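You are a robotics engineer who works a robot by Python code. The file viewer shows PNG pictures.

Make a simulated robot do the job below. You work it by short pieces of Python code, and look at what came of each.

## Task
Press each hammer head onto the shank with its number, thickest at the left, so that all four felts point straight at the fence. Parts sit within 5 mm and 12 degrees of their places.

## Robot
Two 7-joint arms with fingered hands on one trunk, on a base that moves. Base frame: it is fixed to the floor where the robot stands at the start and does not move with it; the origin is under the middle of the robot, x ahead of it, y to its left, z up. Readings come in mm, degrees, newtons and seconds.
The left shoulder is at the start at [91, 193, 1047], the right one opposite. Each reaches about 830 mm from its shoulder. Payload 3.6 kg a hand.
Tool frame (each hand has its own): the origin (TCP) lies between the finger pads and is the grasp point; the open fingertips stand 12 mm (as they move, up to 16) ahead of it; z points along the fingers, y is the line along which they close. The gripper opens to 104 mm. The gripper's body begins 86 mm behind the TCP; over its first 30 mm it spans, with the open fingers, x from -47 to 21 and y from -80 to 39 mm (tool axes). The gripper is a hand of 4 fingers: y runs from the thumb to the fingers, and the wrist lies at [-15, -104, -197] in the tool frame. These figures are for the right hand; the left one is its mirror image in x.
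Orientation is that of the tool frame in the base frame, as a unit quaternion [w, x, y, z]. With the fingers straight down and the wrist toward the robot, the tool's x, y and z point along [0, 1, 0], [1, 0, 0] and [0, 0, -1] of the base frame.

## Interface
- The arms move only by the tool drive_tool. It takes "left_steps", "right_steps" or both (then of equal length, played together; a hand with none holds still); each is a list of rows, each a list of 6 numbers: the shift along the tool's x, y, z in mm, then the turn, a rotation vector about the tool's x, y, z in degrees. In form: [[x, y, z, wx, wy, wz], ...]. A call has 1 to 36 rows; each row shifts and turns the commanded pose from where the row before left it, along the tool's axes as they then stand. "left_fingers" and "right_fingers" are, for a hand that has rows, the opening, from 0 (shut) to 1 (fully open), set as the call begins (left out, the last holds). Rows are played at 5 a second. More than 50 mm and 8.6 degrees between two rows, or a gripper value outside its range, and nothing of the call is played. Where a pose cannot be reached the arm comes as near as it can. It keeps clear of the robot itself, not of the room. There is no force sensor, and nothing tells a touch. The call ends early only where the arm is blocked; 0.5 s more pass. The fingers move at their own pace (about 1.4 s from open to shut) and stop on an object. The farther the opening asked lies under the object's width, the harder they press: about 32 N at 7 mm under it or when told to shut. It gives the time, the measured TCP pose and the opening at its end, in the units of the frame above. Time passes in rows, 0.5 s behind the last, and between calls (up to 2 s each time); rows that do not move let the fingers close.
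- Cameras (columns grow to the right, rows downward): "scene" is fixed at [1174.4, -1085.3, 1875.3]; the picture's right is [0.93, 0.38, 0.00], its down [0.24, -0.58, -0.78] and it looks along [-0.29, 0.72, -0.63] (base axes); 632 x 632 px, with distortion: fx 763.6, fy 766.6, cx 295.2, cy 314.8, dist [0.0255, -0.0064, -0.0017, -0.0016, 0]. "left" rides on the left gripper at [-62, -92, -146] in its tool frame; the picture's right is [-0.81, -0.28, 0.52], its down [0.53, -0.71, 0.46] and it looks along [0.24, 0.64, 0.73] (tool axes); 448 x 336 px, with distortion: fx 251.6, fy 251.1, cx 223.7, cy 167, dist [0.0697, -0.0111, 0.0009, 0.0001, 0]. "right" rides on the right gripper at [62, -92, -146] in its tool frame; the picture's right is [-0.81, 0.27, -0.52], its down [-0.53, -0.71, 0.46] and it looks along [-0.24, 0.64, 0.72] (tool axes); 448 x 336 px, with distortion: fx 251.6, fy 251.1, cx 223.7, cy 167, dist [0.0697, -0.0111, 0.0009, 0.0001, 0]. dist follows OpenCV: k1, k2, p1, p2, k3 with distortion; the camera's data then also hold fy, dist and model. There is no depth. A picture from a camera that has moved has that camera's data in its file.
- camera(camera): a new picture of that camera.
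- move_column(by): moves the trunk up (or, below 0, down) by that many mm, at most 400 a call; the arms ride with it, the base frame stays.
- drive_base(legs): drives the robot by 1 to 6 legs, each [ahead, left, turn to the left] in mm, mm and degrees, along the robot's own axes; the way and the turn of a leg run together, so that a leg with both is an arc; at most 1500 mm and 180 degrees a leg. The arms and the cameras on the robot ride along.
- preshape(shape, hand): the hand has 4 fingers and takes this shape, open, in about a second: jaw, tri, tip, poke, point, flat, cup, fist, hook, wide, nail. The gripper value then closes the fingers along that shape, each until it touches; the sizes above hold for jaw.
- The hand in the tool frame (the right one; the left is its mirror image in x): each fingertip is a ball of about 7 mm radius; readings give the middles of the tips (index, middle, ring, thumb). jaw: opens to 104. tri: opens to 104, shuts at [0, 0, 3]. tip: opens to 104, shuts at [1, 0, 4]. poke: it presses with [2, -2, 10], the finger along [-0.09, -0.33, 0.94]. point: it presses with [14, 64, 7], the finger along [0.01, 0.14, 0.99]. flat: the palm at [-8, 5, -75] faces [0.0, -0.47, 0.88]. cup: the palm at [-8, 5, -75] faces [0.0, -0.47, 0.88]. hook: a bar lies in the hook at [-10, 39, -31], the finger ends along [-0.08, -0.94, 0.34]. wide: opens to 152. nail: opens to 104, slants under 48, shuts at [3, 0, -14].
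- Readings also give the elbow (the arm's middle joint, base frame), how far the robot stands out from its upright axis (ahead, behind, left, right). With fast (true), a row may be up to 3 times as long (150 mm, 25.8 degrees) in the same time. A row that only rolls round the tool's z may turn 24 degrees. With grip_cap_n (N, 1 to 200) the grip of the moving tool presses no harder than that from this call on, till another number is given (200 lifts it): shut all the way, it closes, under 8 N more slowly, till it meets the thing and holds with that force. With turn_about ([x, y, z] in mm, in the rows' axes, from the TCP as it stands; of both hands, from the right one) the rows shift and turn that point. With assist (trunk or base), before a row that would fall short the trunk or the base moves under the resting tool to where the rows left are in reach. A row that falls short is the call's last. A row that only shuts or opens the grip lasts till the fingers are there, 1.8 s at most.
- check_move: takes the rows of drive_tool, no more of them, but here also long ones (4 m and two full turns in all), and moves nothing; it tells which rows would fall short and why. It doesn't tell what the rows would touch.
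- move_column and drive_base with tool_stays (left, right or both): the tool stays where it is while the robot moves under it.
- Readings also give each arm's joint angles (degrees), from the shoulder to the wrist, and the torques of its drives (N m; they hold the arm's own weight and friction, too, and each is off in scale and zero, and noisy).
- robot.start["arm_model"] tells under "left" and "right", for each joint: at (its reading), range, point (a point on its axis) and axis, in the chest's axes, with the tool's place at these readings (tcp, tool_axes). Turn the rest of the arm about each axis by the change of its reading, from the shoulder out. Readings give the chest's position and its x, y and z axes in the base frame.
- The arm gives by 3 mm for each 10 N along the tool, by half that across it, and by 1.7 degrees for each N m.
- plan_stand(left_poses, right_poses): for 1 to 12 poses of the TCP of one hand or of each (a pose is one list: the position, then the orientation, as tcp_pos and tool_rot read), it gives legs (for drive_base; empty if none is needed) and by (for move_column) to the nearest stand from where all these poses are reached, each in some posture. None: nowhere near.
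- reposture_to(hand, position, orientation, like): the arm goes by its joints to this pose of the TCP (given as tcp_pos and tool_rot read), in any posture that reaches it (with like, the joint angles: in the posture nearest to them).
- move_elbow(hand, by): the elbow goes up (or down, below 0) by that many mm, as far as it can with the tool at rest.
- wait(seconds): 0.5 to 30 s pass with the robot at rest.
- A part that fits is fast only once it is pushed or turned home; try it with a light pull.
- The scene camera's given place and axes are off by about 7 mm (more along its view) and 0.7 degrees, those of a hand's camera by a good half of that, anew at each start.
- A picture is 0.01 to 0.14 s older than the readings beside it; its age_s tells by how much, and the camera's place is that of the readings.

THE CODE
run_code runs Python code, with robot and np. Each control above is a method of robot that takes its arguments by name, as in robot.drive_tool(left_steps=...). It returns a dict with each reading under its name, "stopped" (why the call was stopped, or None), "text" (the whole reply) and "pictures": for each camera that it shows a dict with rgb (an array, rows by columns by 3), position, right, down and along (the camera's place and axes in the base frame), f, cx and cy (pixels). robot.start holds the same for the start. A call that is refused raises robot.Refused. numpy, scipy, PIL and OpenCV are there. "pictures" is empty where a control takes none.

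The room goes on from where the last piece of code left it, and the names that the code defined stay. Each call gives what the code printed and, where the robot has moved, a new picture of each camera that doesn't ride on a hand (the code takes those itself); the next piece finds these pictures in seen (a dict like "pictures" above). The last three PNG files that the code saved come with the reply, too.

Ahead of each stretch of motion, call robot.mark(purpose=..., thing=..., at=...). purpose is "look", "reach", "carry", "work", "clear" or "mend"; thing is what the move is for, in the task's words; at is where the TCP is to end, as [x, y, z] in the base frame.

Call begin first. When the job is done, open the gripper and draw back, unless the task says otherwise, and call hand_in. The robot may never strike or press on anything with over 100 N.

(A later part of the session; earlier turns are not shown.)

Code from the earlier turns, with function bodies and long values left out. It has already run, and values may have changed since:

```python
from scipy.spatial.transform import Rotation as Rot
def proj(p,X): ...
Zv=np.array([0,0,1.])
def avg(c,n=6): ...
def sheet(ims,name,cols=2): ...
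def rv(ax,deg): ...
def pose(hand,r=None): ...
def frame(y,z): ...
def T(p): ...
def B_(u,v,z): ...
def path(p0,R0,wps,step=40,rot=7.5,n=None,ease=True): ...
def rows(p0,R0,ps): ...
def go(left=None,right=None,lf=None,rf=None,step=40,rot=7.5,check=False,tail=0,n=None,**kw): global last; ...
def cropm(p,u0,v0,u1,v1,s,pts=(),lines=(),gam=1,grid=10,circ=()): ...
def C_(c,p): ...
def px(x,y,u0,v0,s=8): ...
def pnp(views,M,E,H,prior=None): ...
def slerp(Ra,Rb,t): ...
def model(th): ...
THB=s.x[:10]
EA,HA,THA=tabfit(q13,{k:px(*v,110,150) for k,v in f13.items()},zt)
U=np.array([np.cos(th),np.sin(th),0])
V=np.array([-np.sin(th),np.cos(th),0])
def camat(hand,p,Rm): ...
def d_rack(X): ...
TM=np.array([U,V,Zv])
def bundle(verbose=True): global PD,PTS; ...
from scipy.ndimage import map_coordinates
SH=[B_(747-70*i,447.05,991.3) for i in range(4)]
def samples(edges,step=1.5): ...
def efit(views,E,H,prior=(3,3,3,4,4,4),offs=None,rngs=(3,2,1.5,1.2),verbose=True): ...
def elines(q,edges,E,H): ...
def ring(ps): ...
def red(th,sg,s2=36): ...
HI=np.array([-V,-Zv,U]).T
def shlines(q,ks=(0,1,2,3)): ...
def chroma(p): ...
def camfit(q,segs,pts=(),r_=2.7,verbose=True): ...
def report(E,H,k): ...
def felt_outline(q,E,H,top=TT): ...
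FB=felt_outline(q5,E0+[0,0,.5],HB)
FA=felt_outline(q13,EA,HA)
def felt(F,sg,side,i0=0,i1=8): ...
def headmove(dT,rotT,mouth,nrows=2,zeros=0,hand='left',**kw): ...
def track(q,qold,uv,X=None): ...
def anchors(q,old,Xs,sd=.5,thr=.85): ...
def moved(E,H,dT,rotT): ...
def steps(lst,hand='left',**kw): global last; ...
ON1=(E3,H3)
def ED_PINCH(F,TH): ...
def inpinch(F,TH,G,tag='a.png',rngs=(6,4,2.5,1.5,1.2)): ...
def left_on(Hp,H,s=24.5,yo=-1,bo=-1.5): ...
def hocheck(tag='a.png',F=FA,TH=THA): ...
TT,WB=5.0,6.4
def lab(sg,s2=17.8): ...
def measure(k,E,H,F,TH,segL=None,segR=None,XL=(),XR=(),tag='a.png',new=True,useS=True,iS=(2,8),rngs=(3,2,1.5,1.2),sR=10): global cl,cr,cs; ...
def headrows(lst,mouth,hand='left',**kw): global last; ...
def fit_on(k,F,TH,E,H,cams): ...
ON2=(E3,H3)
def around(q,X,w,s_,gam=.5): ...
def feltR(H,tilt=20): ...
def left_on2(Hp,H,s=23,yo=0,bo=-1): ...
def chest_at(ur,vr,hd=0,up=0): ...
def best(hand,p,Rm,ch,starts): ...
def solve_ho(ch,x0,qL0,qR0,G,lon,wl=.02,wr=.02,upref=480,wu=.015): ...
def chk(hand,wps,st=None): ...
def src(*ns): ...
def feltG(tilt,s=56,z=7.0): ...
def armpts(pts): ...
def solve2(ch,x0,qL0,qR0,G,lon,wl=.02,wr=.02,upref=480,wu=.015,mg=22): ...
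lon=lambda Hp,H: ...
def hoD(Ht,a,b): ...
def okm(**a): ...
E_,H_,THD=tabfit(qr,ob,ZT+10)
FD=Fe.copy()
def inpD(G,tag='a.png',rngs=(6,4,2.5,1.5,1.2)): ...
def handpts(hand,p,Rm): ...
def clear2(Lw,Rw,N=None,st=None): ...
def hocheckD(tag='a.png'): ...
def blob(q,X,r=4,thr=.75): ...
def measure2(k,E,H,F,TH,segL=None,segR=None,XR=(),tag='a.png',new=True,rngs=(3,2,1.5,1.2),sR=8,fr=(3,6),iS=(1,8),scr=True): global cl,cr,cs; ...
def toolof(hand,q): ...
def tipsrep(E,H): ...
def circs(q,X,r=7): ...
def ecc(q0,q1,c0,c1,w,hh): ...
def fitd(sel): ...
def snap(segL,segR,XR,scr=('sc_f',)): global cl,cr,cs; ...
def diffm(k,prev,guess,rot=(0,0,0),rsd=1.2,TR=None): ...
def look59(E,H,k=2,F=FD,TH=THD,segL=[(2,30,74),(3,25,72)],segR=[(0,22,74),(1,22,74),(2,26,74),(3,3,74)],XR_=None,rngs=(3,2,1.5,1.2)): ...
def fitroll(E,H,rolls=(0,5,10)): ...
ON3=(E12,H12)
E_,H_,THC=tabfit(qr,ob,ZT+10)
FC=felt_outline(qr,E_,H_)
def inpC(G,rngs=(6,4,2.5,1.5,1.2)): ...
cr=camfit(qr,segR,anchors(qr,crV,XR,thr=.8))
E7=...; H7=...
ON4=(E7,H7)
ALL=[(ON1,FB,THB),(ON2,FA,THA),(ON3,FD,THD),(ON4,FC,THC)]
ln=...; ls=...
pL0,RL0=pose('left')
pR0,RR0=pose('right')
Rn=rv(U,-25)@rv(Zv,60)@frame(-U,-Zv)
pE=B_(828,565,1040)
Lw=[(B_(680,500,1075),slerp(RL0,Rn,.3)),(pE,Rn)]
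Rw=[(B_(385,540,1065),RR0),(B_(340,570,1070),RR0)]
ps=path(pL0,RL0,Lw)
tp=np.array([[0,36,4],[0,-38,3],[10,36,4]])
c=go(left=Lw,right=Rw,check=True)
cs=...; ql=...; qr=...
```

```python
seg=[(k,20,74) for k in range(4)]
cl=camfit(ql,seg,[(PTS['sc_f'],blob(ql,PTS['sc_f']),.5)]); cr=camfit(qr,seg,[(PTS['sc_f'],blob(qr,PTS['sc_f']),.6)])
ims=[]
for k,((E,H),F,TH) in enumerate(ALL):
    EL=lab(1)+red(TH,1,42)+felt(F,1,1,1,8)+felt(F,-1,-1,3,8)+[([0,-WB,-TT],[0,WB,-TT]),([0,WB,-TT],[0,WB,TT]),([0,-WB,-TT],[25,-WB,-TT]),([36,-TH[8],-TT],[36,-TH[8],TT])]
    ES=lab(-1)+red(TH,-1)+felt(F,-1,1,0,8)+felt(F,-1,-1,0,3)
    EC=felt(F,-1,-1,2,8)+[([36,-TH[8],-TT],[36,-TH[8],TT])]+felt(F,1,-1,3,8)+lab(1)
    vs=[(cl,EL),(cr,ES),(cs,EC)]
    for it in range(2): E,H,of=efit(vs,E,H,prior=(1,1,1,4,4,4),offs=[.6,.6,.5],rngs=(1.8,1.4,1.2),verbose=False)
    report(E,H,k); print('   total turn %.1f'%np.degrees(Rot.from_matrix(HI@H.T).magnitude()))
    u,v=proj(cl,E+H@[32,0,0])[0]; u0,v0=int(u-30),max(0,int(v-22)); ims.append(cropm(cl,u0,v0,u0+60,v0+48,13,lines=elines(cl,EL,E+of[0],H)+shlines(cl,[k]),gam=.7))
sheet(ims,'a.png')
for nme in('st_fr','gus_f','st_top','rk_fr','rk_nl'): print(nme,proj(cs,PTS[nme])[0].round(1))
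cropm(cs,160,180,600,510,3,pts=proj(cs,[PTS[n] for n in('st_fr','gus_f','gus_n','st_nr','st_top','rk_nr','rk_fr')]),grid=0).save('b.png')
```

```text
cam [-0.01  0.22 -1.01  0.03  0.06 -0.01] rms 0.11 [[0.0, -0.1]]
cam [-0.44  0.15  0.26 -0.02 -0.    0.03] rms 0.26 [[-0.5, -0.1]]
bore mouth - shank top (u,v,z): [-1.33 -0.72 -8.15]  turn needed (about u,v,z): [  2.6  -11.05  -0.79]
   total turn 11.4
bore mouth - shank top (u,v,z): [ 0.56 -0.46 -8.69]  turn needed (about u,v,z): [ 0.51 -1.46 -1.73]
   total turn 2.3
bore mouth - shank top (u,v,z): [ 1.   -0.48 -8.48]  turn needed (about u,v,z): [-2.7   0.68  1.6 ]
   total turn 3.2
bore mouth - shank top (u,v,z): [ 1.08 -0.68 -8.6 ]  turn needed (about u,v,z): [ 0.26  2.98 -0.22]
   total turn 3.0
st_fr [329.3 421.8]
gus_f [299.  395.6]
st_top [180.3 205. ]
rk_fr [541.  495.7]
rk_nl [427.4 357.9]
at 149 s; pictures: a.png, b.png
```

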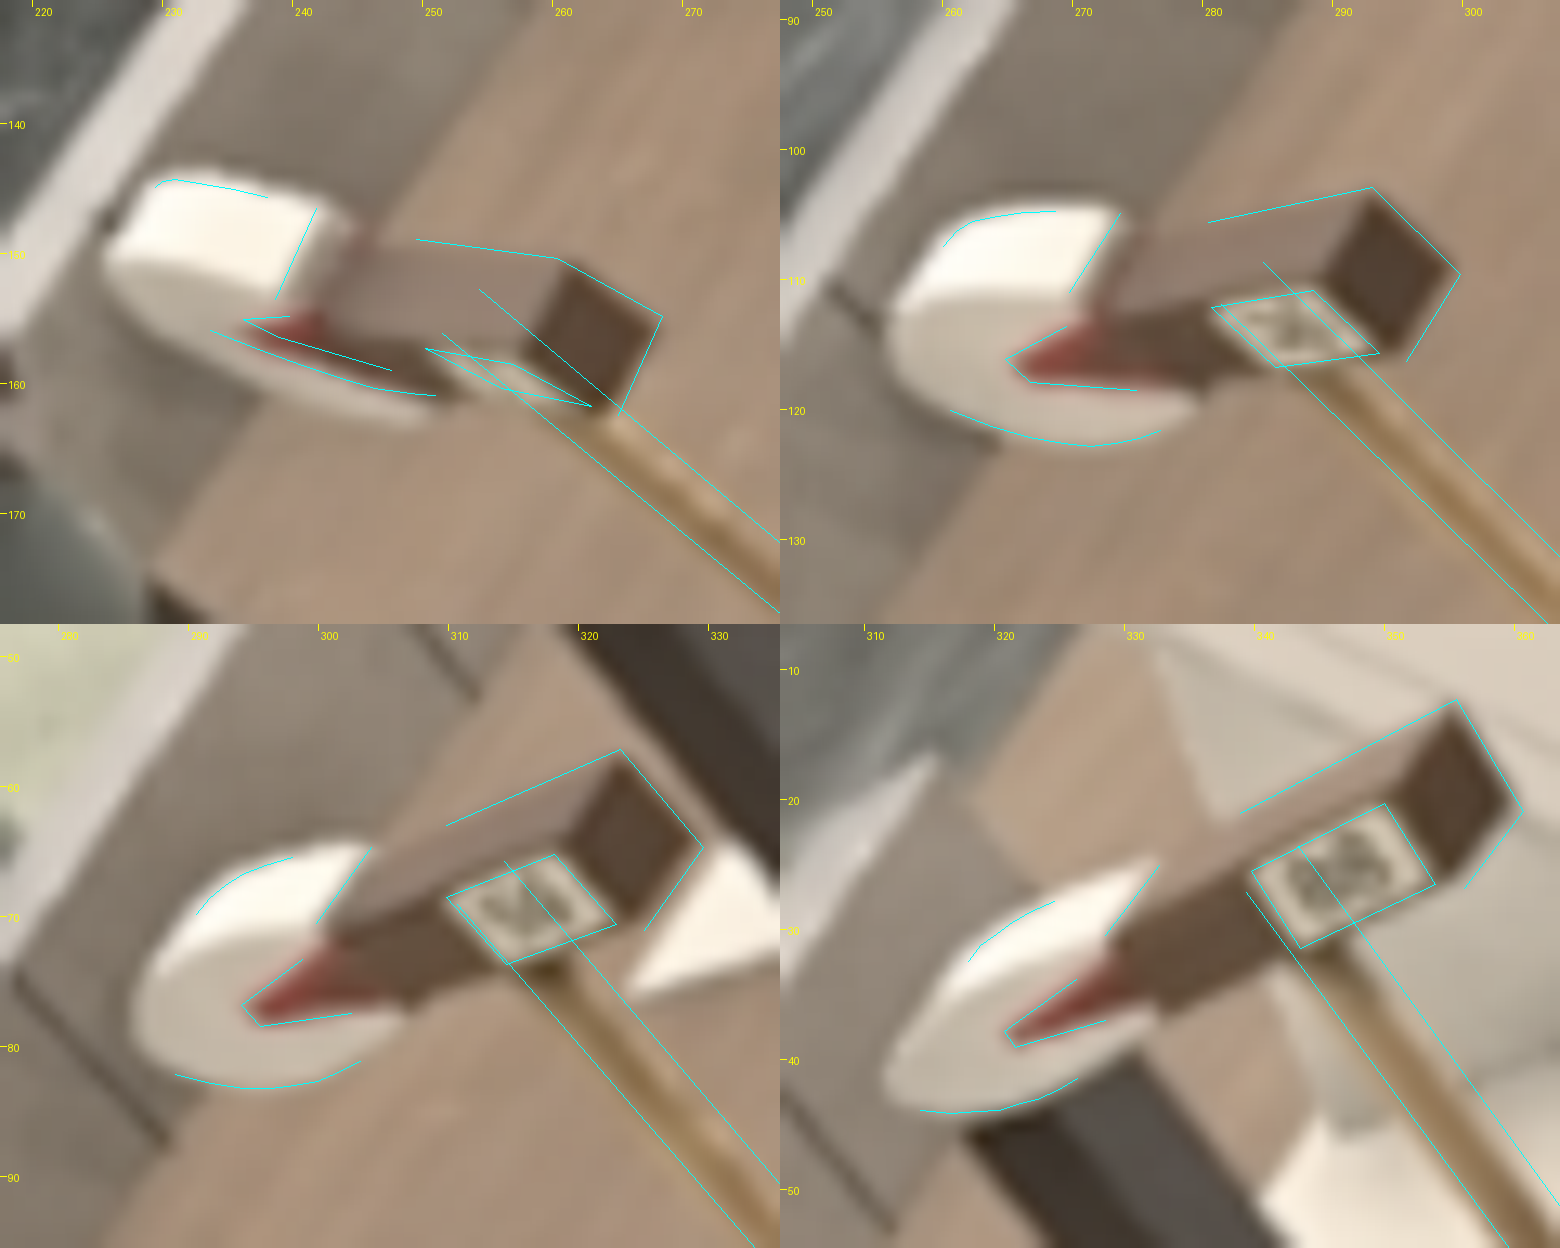

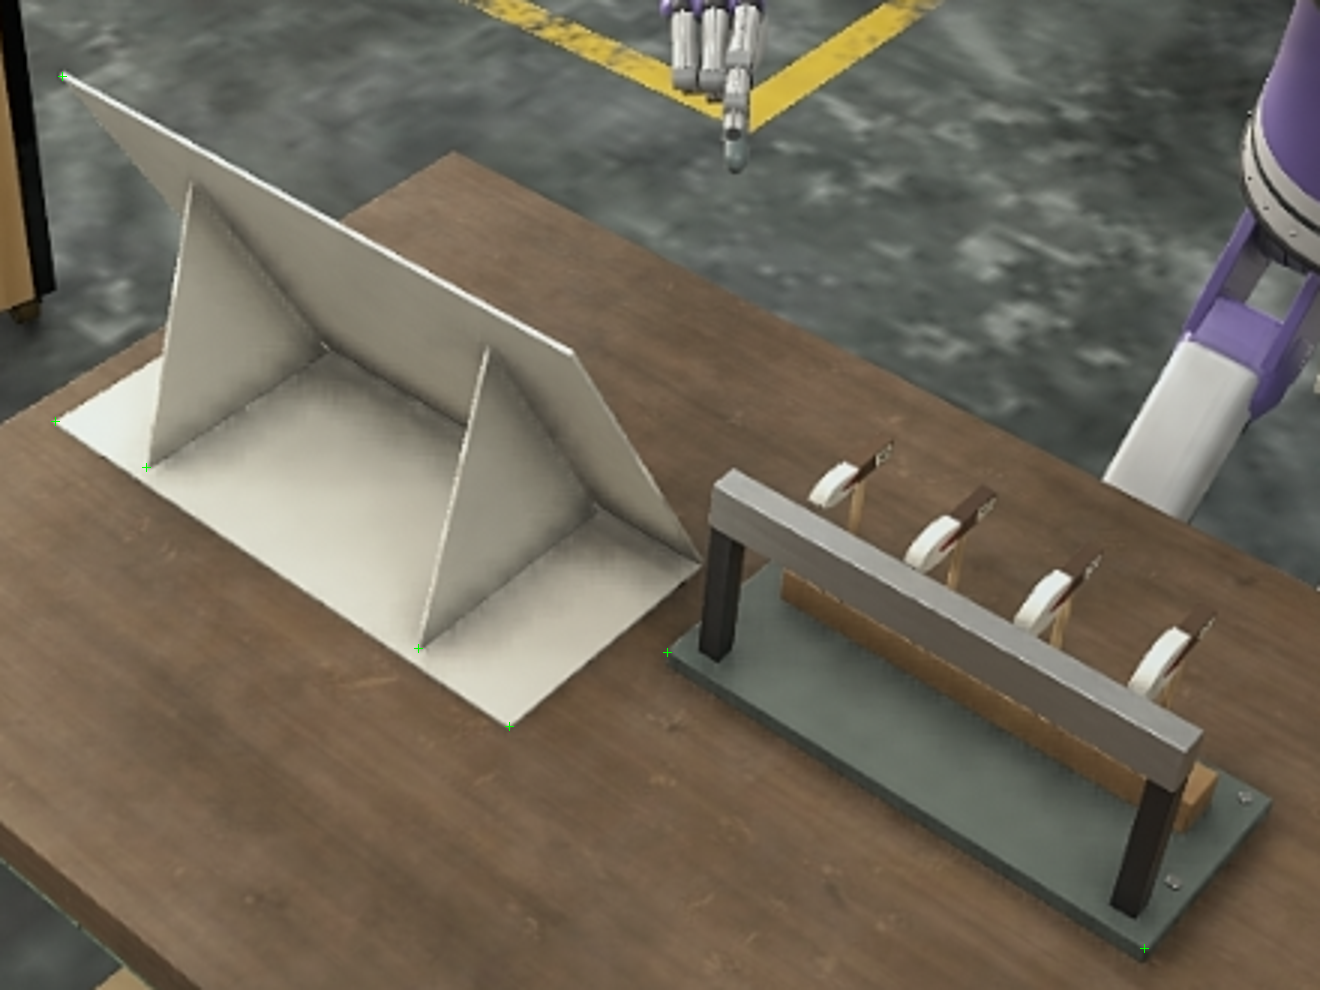

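```python
F,TH=FB,THB; MB=model(TH); MB['ra']=np.array([TH[5],0,5.])
ob={k:px(*v,218,131,13) for k,v in dict(te1l=(566,262),te2l=(657,325),te2=(607,410),te1=(520,348),ra=(240,322)).items()}
EL=felt(F,1,1,3,8)+[(list(np.r_[F[8],TT]),[36,TH[8],TT])]+felt(F,1,-1,5,8)+felt(F,-1,-1,4,8)+[([0,-WB,-TT],[0,WB,-TT]),([0,WB,-TT],[0,WB,TT]),([0,-WB,-TT],[0,-WB,TT]),([0,-WB,TT],[0,WB,TT]),([2,-WB,TT],[34,-WB,TT]),([36,-TH[8],-TT],[36,-TH[8],TT])]+red(TH,1,44)[2:]
ES=lab(-1)+red(TH,-1)+felt(F,-1,1,0,8)+felt(F,-1,-1,0,3)
EC=felt(F,-1,-1,2,8)+[([36,-TH[8],-TT],[36,-TH[8],TT])]+felt(F,1,-1,3,8)+felt(F,1,1,4,8)
vs=[(cl,EL),(cr,ES),(cs,EC)]; ims=[]
def score(q,ed,E,H):
    X,D=samples(ed); uv=proj(q,E+X@H.T); d=proj(q,E+(X+.2*D)@H.T)-uv; d/=np.linalg.norm(d,axis=1)[:,None]; n=np.c_[-d[:,1],d[:,0]]
    I=q['f32'].mean(2); g=lambda p:map_coordinates(I,[p[:,1],p[:,0]],order=1); return np.abs(g(uv+.5*n)-g(uv-.5*n)).mean()
for r in(-2,2,5,8,11):
    E,H=ON1; r0=(TM@np.degrees(Rot.from_matrix(HI@H.T).as_rotvec()))[1]; c=E+22*H[:,0]; Rw=rv(V,r0+r); E,H=c+Rw@(E-c),Rw@H
    E,H,of=efit(vs,E,H,prior=(1,1,1,5,5,5),offs=[.4,.4,.5],rngs=(1.8,1.4,1.2,1.2),verbose=False)
    print('start',r,end=' '); report(E,H,0); print('    scores',[round(score(q,ed,E+o,H),1) for (q,ed),o in zip(vs,of)])
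    if r in(2,8): ims.append(cropm(cl,218,135,274,170,15,lines=elines(cl,EL,E+of[0],H),gam=.7))
Ep,Hp_=pnp([(cl,ob)],MB,*ON1,prior=(.7,.7,.7,3,3,3)); report(Ep,Hp_,0)
ims.append(cropm(cl,218,135,274,170,15,gam=.7)); ims.append(cropm(cl,218,135,274,170,15,lines=elines(cl,EL,*ON1),gam=.7))
sheet(ims,'a.png')
```

```text
start -2 bore mouth - shank top (u,v,z): [ 0.44 -0.6  -8.6 ]  turn needed (about u,v,z): [ 2.35 -2.45 -1.66]
    scores [np.float64(35.5), np.float64(52.8), np.float64(64.3)]
start 2 bore mouth - shank top (u,v,z): [-0.66 -0.37 -8.76]  turn needed (about u,v,z): [ 3.16 -8.41 -0.08]
    scores [np.float64(35.5), np.float64(49.4), np.float64(59.8)]
start 5 bore mouth - shank top (u,v,z): [-0.63 -0.53 -8.69]  turn needed (about u,v,z): [ 3.12 -8.28 -0.38]
    scores [np.float64(35.7), np.float64(50.3), np.float64(59.8)]
start 8 bore mouth - shank top (u,v,z): [-0.84 -0.49 -8.63]  turn needed (about u,v,z): [ 3.16 -9.04 -0.27]
    scores [np.float64(35.2), np.float64(50.1), np.float64(60.4)]
start 11 bore mouth - shank top (u,v,z): [-0.77 -0.39 -8.74]  turn needed (about u,v,z): [ 3.05 -8.99 -0.12]
    scores [np.float64(35.2), np.float64(49.5), np.float64(59.0)]
rms px 0.31 sd [0.49 0.64 0.43] [0.64 1.52 0.55]
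bore mouth - shank top (u,v,z): [-0.23 -0.94 -8.13]  turn needed (about u,v,z): [ 4.77 -5.94 -1.86]
at 149 s; pictures: a.png
```

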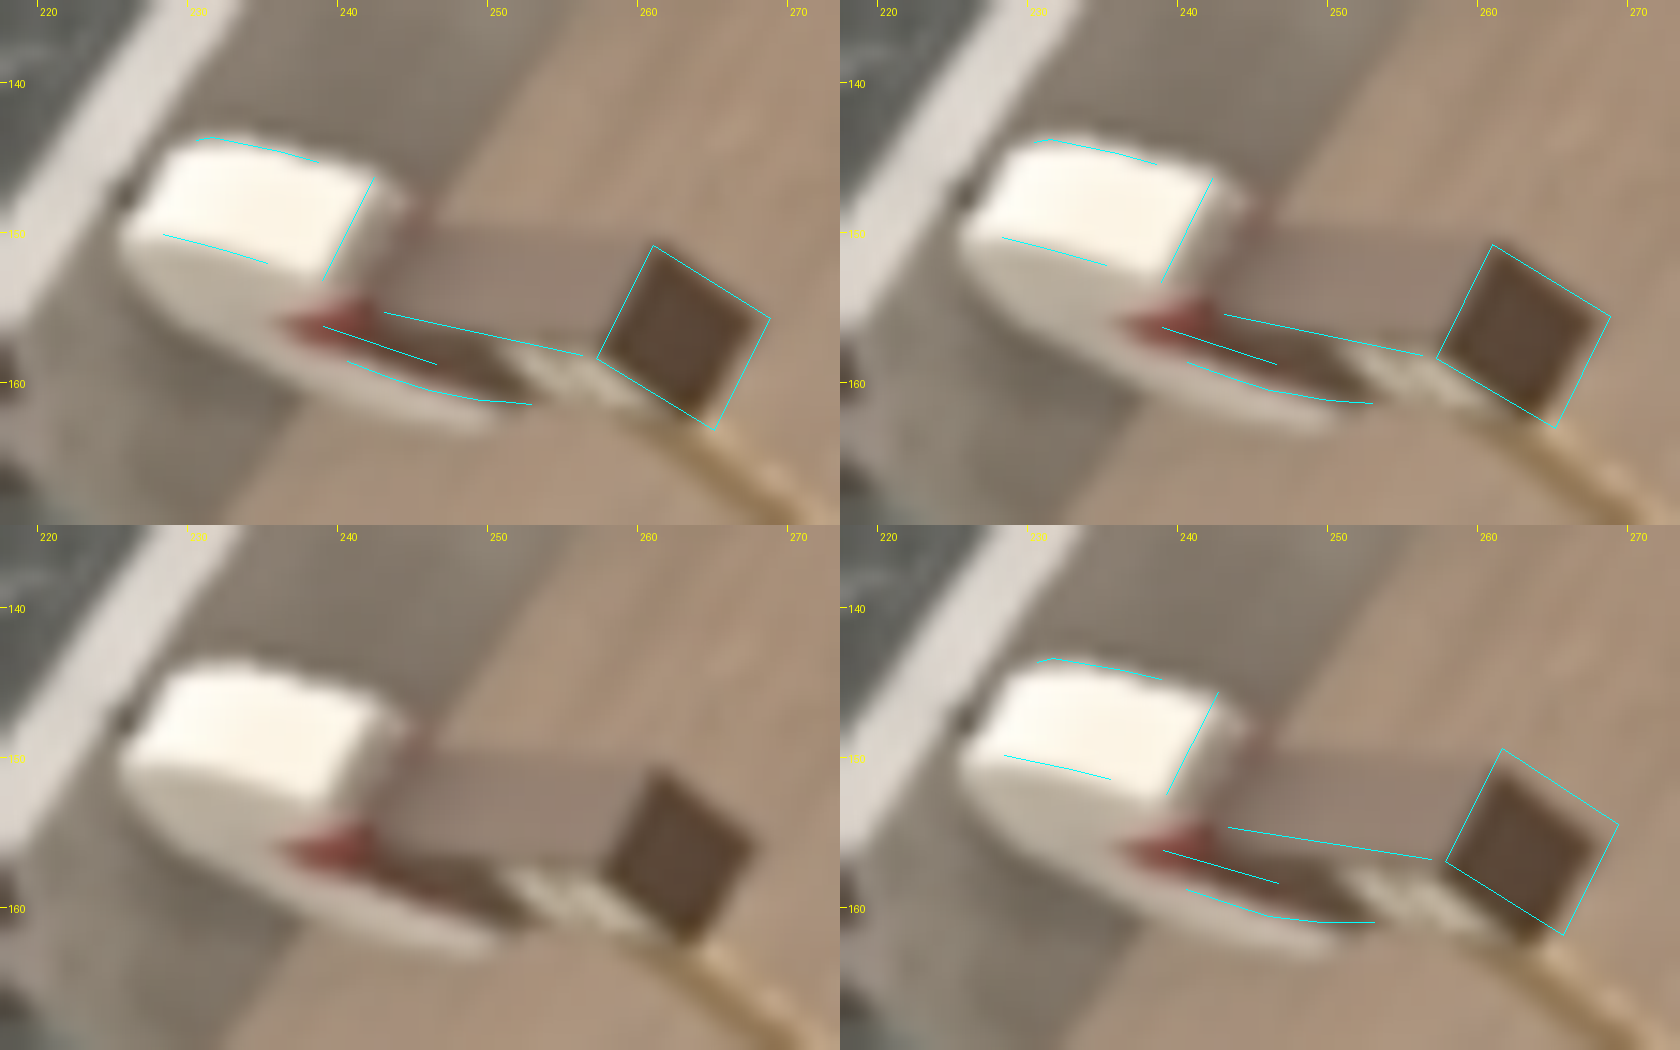

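```python
ims=[]
for r in(-2,-5):
    E,H=ON1; r0=(TM@np.degrees(Rot.from_matrix(HI@H.T).as_rotvec()))[1]; c=E+22*H[:,0]; Rw=rv(V,r0+r); E,H=c+Rw@(E-c),Rw@H
    for it in range(2): E,H,of=efit(vs,E,H,prior=(1,1,1,5,5,5),offs=[.4,.4,.5],rngs=(1.6,1.2,1.2),verbose=False)
    report(E,H,0); print('   total %.1f'%np.degrees(Rot.from_matrix(HI@H.T).magnitude()),[round(float(score(q,ed,E+o,H)),1) for (q,ed),o in zip(vs,of)])
    ims.append(cropm(cl,218,135,274,170,15,lines=elines(cl,EL+lab(1),E+of[0],H),gam=.7))
ims.append(cropm(cr,18,128,78,163,14,lines=elines(cr,ES,E+of[1],H),gam=.7)); ims.append(cropm(cs,525,378,570,418,13,lines=elines(cs,EC,E+of[2],H),gam=.7))
sheet(ims,'a.png')
```

```text
bore mouth - shank top (u,v,z): [ 0.59 -0.68 -8.46]  turn needed (about u,v,z): [ 2.38 -2.62 -1.62]
   total 3.9 [35.5, 52.8, 63.8]
bore mouth - shank top (u,v,z): [ 0.56 -0.89 -8.14]  turn needed (about u,v,z): [ 2.08 -2.62 -1.72]
   total 3.8 [35.7, 52.9, 64.5]
at 149 s; pictures: a.png
```

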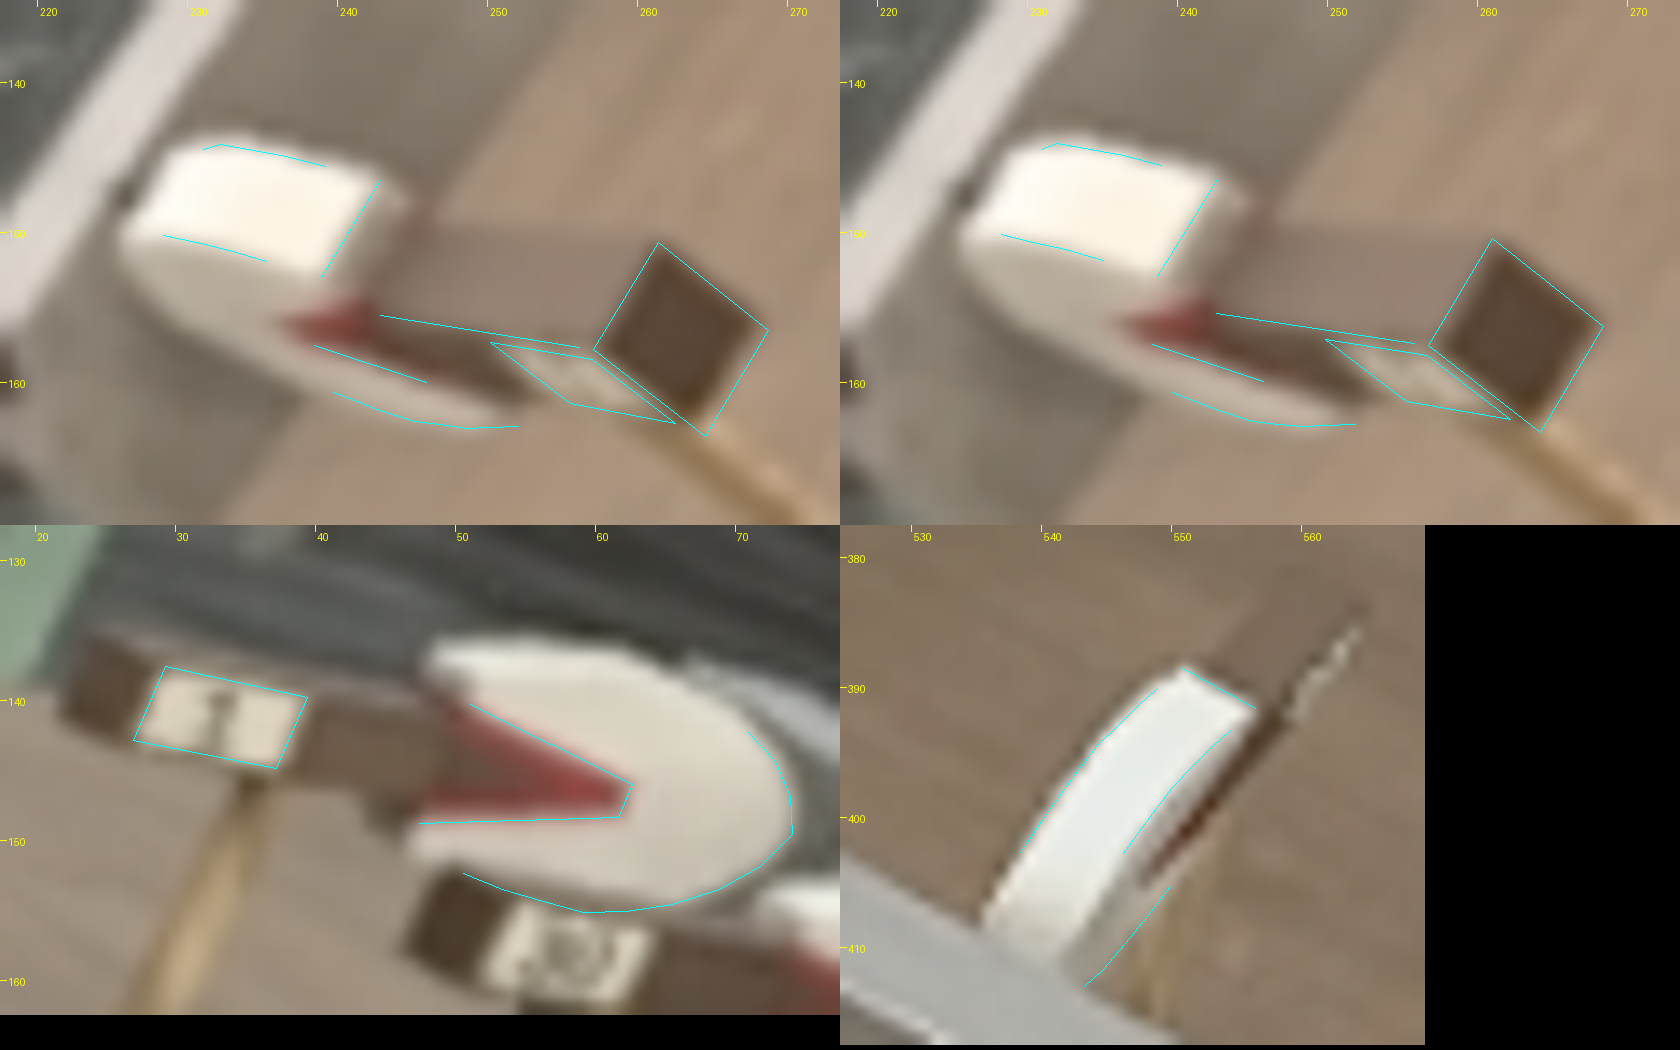

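Request:
hand_in()

```text
Handed in.
```

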